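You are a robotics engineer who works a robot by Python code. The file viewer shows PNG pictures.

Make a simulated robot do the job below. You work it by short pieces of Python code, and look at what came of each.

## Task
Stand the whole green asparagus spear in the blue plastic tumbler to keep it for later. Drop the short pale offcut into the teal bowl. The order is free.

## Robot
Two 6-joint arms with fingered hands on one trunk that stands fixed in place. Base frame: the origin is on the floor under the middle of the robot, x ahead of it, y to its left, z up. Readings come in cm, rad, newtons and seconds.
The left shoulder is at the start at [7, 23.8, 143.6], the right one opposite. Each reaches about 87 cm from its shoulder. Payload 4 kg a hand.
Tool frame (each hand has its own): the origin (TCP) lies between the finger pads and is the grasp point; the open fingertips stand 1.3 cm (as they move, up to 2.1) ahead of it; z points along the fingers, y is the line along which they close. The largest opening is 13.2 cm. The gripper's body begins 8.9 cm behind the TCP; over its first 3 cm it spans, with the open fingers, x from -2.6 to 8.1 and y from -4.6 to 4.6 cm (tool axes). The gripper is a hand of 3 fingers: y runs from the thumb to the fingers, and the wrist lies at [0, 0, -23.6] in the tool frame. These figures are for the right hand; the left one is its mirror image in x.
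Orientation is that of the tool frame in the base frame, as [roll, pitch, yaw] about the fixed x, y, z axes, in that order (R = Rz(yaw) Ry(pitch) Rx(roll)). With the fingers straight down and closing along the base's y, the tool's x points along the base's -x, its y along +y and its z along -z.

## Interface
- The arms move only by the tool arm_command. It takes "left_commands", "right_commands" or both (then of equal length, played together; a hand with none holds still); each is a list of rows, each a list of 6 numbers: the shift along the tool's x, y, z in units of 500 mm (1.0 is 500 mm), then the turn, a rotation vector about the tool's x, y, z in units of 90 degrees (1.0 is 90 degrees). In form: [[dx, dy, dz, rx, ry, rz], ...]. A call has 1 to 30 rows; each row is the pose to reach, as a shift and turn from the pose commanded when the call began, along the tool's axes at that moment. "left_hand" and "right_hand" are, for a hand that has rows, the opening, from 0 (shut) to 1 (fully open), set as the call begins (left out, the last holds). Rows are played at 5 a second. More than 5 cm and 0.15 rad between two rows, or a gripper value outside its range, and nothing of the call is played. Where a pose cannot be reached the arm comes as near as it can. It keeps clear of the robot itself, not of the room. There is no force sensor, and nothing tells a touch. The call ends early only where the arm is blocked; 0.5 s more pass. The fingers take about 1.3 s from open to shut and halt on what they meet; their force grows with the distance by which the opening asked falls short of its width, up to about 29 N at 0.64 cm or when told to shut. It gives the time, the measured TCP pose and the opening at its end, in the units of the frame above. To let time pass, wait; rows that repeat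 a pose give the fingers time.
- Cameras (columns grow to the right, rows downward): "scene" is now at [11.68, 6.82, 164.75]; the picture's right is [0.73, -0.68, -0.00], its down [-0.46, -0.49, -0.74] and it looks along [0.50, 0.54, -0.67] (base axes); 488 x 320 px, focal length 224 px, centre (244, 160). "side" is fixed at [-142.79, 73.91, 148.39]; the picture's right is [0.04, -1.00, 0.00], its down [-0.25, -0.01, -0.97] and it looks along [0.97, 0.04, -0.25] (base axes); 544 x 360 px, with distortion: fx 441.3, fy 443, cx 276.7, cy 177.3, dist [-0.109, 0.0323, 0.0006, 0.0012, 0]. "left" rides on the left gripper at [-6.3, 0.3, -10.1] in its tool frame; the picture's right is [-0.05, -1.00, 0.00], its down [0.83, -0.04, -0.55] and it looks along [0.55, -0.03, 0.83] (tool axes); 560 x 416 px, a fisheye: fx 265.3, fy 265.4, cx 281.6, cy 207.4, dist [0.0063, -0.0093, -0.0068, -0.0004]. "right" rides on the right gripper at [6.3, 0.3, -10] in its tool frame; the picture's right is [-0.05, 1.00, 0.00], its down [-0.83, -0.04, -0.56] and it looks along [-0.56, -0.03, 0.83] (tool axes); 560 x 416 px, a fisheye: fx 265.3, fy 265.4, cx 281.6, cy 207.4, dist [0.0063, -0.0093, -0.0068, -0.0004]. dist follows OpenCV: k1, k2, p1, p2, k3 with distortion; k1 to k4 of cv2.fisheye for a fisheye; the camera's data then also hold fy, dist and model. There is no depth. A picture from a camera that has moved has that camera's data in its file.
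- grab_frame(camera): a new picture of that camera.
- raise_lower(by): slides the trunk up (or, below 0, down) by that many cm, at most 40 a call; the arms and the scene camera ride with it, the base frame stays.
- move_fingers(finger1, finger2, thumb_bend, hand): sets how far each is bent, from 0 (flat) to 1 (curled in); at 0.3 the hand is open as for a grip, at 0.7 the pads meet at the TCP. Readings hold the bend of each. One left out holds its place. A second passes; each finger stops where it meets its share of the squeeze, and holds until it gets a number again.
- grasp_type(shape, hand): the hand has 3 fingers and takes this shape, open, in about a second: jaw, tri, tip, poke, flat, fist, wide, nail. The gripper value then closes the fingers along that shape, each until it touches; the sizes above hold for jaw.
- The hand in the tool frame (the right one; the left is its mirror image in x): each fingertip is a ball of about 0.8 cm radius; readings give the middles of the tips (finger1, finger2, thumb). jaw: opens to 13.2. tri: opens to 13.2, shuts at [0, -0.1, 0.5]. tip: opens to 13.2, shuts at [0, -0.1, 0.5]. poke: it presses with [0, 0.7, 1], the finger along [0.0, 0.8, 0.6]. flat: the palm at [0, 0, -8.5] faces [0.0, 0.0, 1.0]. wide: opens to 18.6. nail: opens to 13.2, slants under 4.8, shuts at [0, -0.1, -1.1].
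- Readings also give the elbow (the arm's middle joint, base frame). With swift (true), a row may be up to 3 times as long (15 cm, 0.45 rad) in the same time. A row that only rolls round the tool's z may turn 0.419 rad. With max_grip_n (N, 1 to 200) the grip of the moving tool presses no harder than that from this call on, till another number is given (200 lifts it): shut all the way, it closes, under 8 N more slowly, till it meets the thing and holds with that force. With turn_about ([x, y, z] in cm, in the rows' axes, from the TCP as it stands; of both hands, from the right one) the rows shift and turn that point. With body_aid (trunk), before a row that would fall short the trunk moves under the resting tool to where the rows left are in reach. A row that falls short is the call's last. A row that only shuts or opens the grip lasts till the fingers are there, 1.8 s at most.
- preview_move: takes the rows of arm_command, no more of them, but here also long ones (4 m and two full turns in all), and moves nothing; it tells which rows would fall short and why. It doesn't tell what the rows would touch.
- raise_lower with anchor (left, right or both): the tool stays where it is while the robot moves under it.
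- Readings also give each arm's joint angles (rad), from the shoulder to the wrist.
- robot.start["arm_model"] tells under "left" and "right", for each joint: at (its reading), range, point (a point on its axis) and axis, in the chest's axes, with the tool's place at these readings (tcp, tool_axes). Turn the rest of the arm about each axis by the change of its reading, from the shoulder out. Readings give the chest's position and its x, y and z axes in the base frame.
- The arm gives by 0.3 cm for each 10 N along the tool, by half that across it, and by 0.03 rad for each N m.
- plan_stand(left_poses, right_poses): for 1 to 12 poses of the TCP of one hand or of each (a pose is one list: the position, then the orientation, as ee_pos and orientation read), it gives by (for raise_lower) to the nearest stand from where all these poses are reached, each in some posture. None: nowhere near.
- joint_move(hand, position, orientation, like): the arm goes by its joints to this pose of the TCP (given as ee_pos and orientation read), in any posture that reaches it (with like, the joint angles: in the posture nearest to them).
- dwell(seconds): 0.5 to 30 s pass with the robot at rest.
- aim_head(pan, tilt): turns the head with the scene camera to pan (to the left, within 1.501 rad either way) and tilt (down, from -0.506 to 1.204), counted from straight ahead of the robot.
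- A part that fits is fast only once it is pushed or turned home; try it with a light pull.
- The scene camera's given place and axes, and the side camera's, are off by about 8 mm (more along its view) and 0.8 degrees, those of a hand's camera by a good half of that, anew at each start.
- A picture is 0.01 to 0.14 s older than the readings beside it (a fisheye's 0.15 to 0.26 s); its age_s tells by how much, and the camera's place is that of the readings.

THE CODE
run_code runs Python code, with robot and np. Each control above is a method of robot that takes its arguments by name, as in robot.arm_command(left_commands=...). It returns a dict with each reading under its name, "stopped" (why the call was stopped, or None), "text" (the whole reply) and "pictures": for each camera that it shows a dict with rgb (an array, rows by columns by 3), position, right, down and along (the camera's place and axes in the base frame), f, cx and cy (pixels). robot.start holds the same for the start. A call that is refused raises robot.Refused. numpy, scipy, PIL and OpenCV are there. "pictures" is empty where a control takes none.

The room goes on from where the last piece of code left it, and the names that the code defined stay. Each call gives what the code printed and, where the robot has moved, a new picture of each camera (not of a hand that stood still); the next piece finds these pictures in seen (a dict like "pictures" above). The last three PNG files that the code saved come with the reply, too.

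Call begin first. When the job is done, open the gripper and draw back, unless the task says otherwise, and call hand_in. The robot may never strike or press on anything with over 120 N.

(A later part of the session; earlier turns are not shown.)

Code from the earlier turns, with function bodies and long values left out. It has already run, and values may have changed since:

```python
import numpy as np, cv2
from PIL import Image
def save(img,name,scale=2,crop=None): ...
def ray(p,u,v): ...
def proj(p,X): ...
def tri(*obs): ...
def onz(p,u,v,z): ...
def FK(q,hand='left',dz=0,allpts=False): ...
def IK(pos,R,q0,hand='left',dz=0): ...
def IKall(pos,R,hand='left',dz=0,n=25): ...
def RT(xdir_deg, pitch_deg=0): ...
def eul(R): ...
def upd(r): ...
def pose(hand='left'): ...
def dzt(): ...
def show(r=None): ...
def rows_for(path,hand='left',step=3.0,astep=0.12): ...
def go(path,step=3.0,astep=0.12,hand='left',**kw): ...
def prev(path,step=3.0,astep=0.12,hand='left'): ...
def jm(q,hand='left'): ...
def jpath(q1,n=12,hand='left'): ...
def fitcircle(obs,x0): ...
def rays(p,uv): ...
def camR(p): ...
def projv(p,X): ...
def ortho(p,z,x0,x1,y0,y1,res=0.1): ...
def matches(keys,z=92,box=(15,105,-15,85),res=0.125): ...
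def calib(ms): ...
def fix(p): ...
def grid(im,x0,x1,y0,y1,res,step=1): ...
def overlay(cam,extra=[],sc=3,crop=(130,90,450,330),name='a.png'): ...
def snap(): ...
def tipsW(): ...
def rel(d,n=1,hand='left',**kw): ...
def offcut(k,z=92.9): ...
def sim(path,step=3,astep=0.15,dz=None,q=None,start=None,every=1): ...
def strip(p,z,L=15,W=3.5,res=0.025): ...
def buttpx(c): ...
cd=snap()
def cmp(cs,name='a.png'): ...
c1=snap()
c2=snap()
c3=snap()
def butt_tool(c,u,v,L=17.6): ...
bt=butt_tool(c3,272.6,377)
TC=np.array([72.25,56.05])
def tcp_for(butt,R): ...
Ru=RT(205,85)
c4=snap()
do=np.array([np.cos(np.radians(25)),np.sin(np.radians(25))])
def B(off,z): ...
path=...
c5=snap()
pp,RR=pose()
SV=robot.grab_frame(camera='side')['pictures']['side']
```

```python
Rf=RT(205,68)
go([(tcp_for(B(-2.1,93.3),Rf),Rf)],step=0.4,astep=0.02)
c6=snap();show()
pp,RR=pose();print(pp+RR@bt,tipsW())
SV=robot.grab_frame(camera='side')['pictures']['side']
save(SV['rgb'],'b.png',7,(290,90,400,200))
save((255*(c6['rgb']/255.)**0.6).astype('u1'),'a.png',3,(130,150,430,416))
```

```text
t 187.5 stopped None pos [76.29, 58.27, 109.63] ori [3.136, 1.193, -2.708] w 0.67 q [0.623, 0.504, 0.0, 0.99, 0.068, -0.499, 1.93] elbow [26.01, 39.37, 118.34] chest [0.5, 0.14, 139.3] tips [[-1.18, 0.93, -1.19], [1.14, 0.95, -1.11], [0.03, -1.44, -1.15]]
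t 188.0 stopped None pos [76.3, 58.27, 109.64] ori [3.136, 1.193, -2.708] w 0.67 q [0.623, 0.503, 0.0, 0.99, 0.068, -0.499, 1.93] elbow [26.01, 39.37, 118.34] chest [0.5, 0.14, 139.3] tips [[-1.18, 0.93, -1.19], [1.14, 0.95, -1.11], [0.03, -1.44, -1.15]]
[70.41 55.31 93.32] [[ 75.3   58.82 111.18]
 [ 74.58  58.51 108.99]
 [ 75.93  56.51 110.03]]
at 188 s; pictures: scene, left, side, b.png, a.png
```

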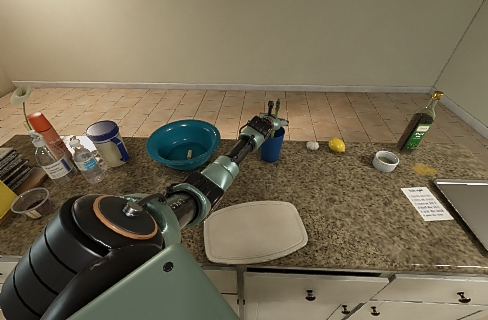

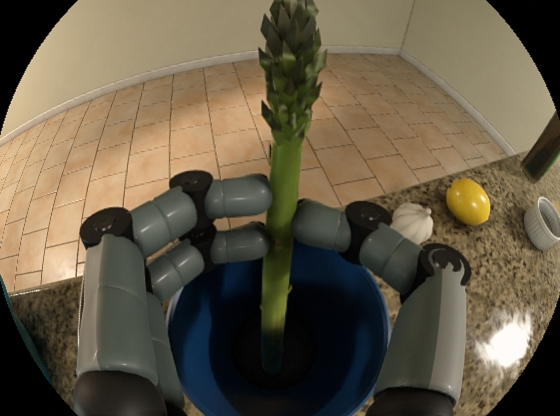

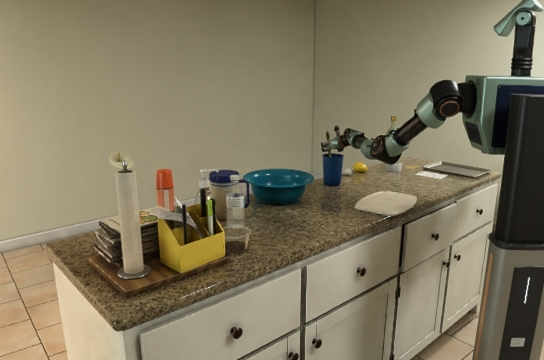

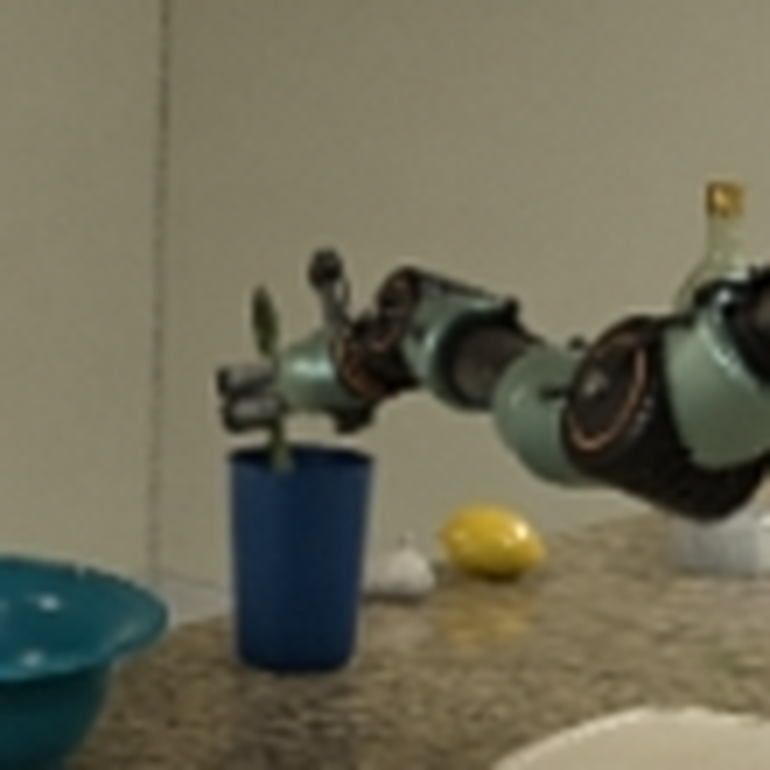

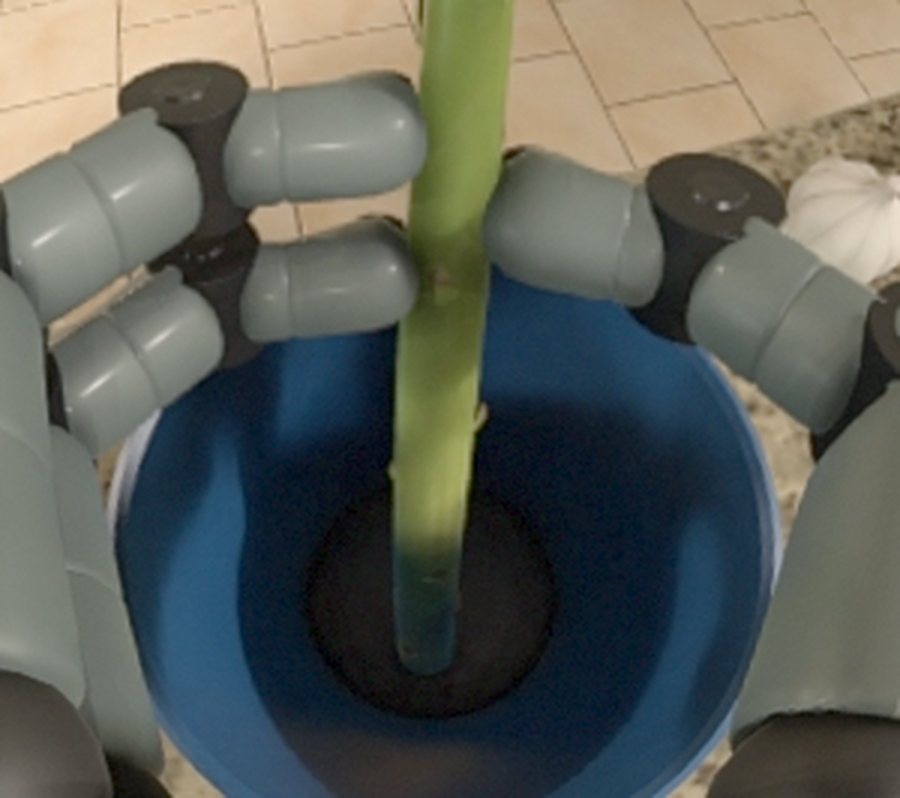

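```python
rel([0,0,-0.4],n=2);show()
r=upd(robot.arm_command(left_commands=[[0]*6]*4,left_hand=0.13));show()
c7=snap()
r=upd(robot.arm_command(left_commands=[[0]*6]*4,left_hand=0.32));show()
upd(robot.dwell(seconds=1.5))
c8=snap()
Image.fromarray(np.hstack([(255*(c['rgb']/255.)**0.7).astype('u1') for c in (c7,c8)])).save('a.png')
SV=robot.grab_frame(camera='side')['pictures']['side']
save(SV['rgb'],'b.png',7,(290,90,400,200))
```

```text
t 188.6 stopped None pos [76.43, 58.21, 109.17] ori [3.136, 1.193, -2.708] w 0.67 q [0.623, 0.501, 0.0, 0.977, 0.063, -0.487, 1.932] elbow [25.74, 39.04, 118.22] chest [0.51, 0.14, 139.3] tips [[-1.18, 0.93, -1.19], [1.14, 0.95, -1.11], [0.03, -1.44, -1.15]]
t 190.2 stopped None pos [76.4, 58.22, 109.19] ori [3.136, 1.193, -2.708] w 1.67 q [0.623, 0.501, 0.0, 0.977, 0.065, -0.489, 1.932] elbow [25.7, 39.23, 118.59] chest [0.49, 0.13, 139.3] tips [[-1.18, 1.58, -1.09], [1.21, 1.59, -1.08], [0.0, -1.82, -1.25]]
t 192.5 stopped None pos [76.4, 58.21, 109.18] ori [3.136, 1.193, -2.708] w 4.14 q [0.623, 0.501, 0.0, 0.977, 0.065, -0.489, 1.932] elbow [25.71, 38.76, 118.37] chest [0.49, 0.13, 139.3] tips [[-1.26, 2.85, -1.06], [1.22, 2.87, -1.14], [-0.01, -2.99, -1.1]]
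at 195 s; pictures: scene, left, side, a.png, b.png
```

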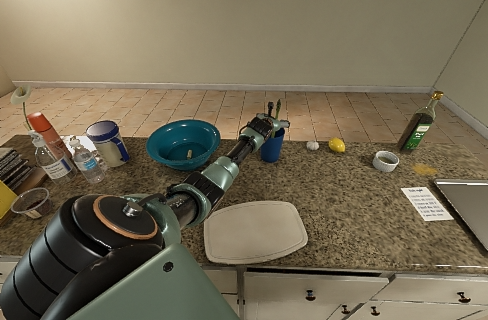

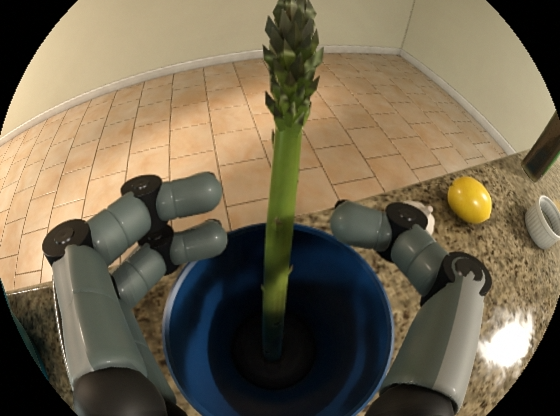

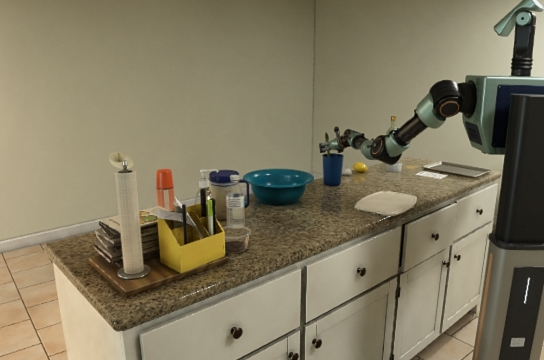

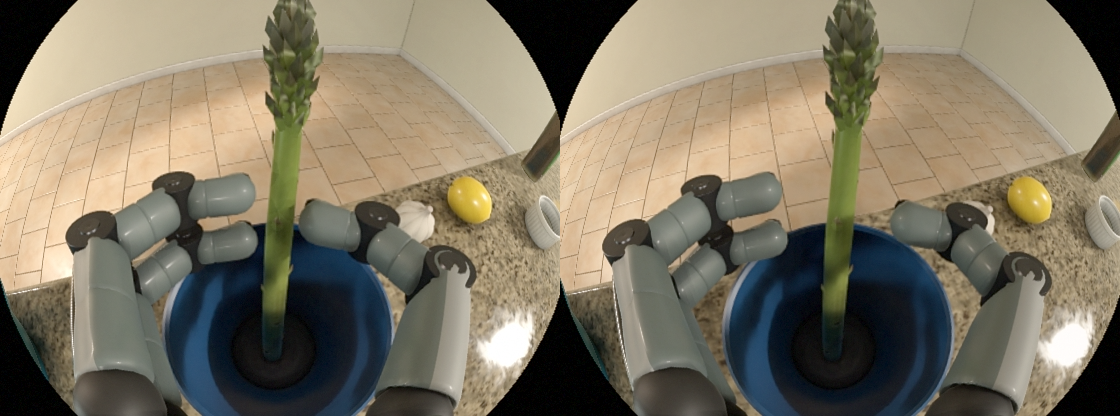

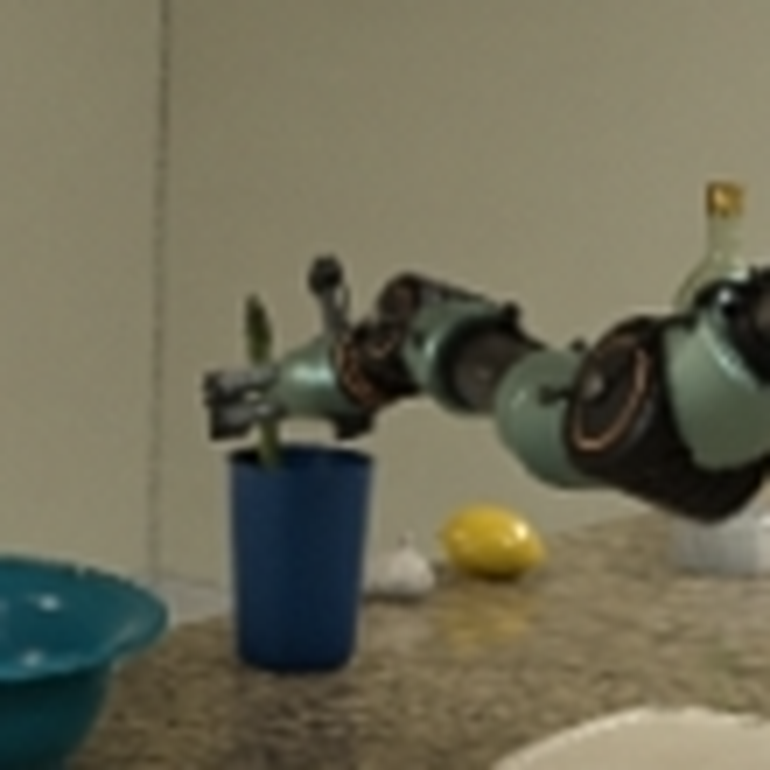

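```python
pp,RR=pose()
p1=pp-RR[:,2]*5+[0,0,1.5];p2=pp-RR[:,2]*14+[0,0,4]
go([(p1,Rf),(p2,Rf)],step=1.2)
r=upd(robot.grasp_type(shape='jaw',hand='left'))
r=upd(robot.raise_lower(by=4));
path=[([56,42,124],RT(215,55))];sim(path);prev(path)
go(path,step=2)
upd(robot.dwell(seconds=5))
c9=snap();show();save(c9['rgb'],'a.png',2.2)
SV=robot.grab_frame(camera='side')['pictures']['side']
save(SV['rgb'],'b.png',5,(220,100,440,230))
SC=robot.grab_frame(camera='scene')['pictures']['scene']
save(SC['rgb'],'c.png',2.5)
```

```text
t 197.9 stopped None pos [64.41, 52.77, 118.41] ori [-3.133, 1.182, -2.7] w 4.14 q [0.19, 0.813, 0.0, 1.824, 0.145, -0.963, 2.306] elbow [13.77, 47.12, 118.46] chest [0.44, 0.17, 139.26] tips [[-1.26, 2.85, -1.06], [1.22, 2.87, -1.14], [-0.01, -2.99, -1.1]]
[ 62.97  50.54 122.66] [ 0.21  0.76  0.    1.9   0.12 -1.11  2.3 ] 0.0 elb [ 14.73  45.97 121.08] wr [ 43.81  40.91 132.59]
[ 61.23  48.4  123.  ] [ 0.21  0.72  0.    1.99  0.09 -1.26  2.31] 0.0 elb [ 15.01  44.94 120.19] wr [ 42.82  38.33 133.86]
[ 59.48  46.27 123.33] [ 0.23  0.65  0.    2.07  0.05 -1.4   2.29] 0.0 elb [ 15.65  43.33 119.03] wr [ 41.88  35.81 135.12]
[ 57.74  44.13 123.67] [ 0.25  0.57  0.    2.14 -0.01 -1.55  2.25] 0.0 elb [ 16.59  41.03 117.67] wr [ 40.99  33.33 136.35]
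[ 56.  42. 124.] [ 0.28  0.46  0.    2.2  -0.1  -1.68  2.19] 0.0 elb [ 17.76  37.96 116.28] wr [ 40.14  30.9  137.56]
5 every row is in reach
left fingertips at the last pose, as now bent (base frame): [[52.4, 48.6, 124.7], [51.3, 47.8, 122.8], [60.4, 36.0, 123.8]]
t 202.4 stopped None pos [55.88, 41.71, 123.91] ori [-3.14, 0.963, -2.528] w 13.15 q [0.269, 0.456, 0.0, 2.217, -0.105, -1.691, 2.192] elbow [17.47, 38.37, 116.03] chest [0.48, 0.06, 142.95] tips [[-1.23, 7.34, 0.5], [1.18, 7.34, 0.51], [0.05, -7.48, 0.41]]
t 207.9 stopped None pos [55.88, 41.72, 123.91] ori [-3.14, 0.963, -2.528] w 13.15 q [0.269, 0.456, 0.0, 2.218, -0.105, -1.691, 2.192] elbow [17.47, 38.37, 116.03] chest [0.48, 0.09, 142.95] tips [[-1.23, 7.34, 0.5], [1.18, 7.34, 0.51], [0.05, -7.48, 0.41]]
at 208 s; pictures: scene, right, left, side, a.png, b.png, c.png
```

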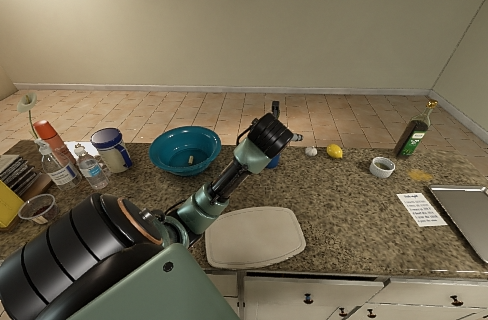

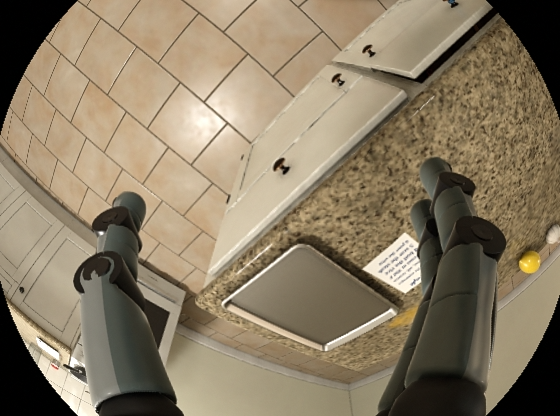

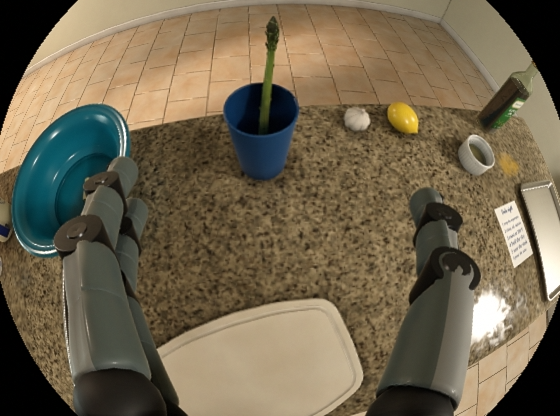

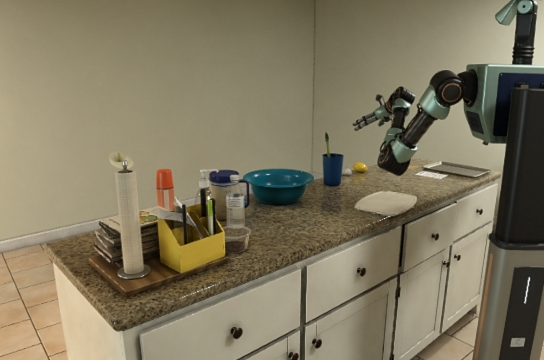

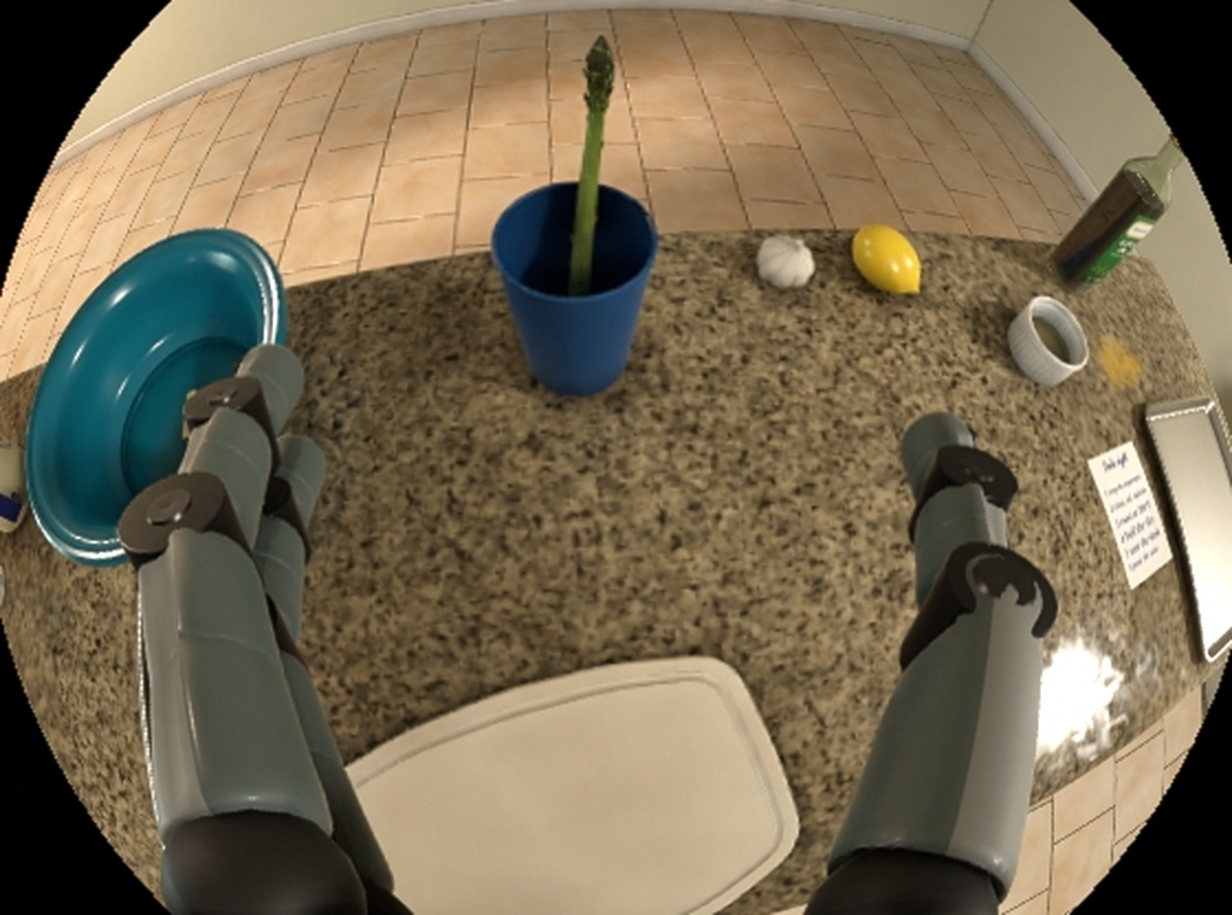

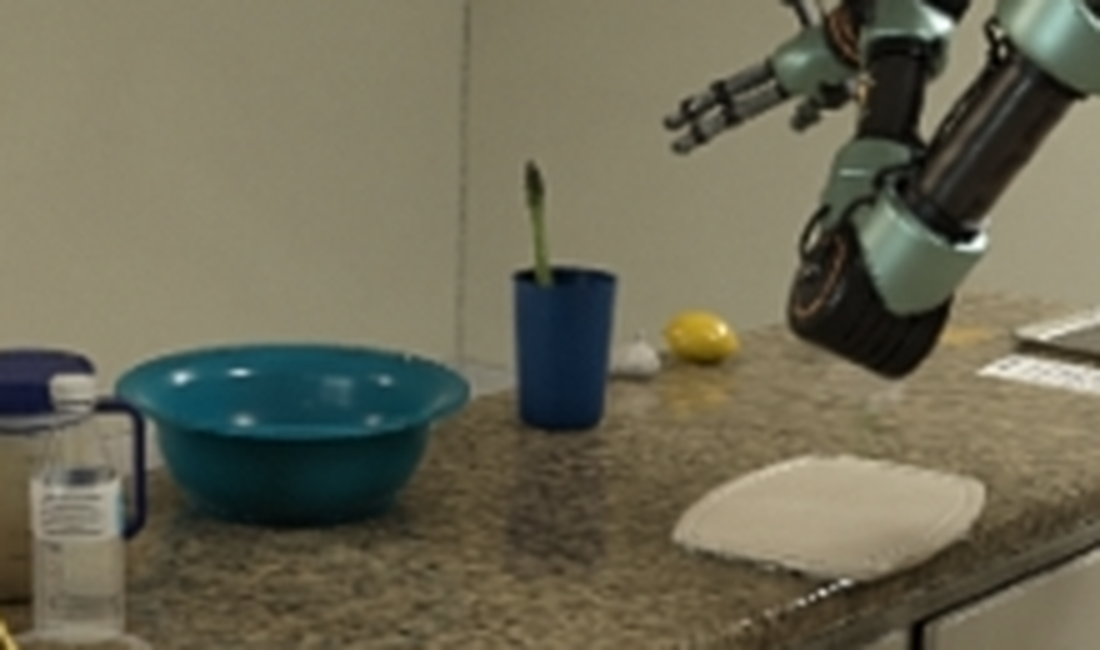

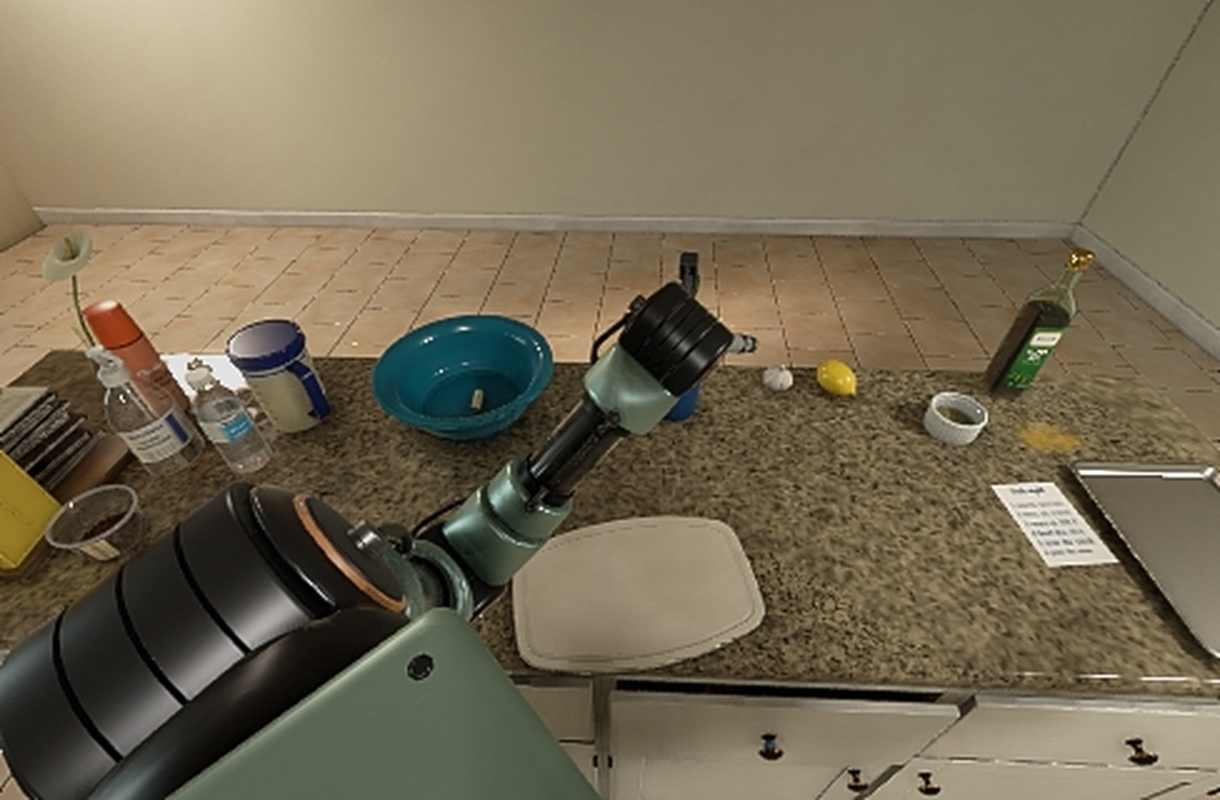

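Request:
hand_in()

```text
Handed in.
```

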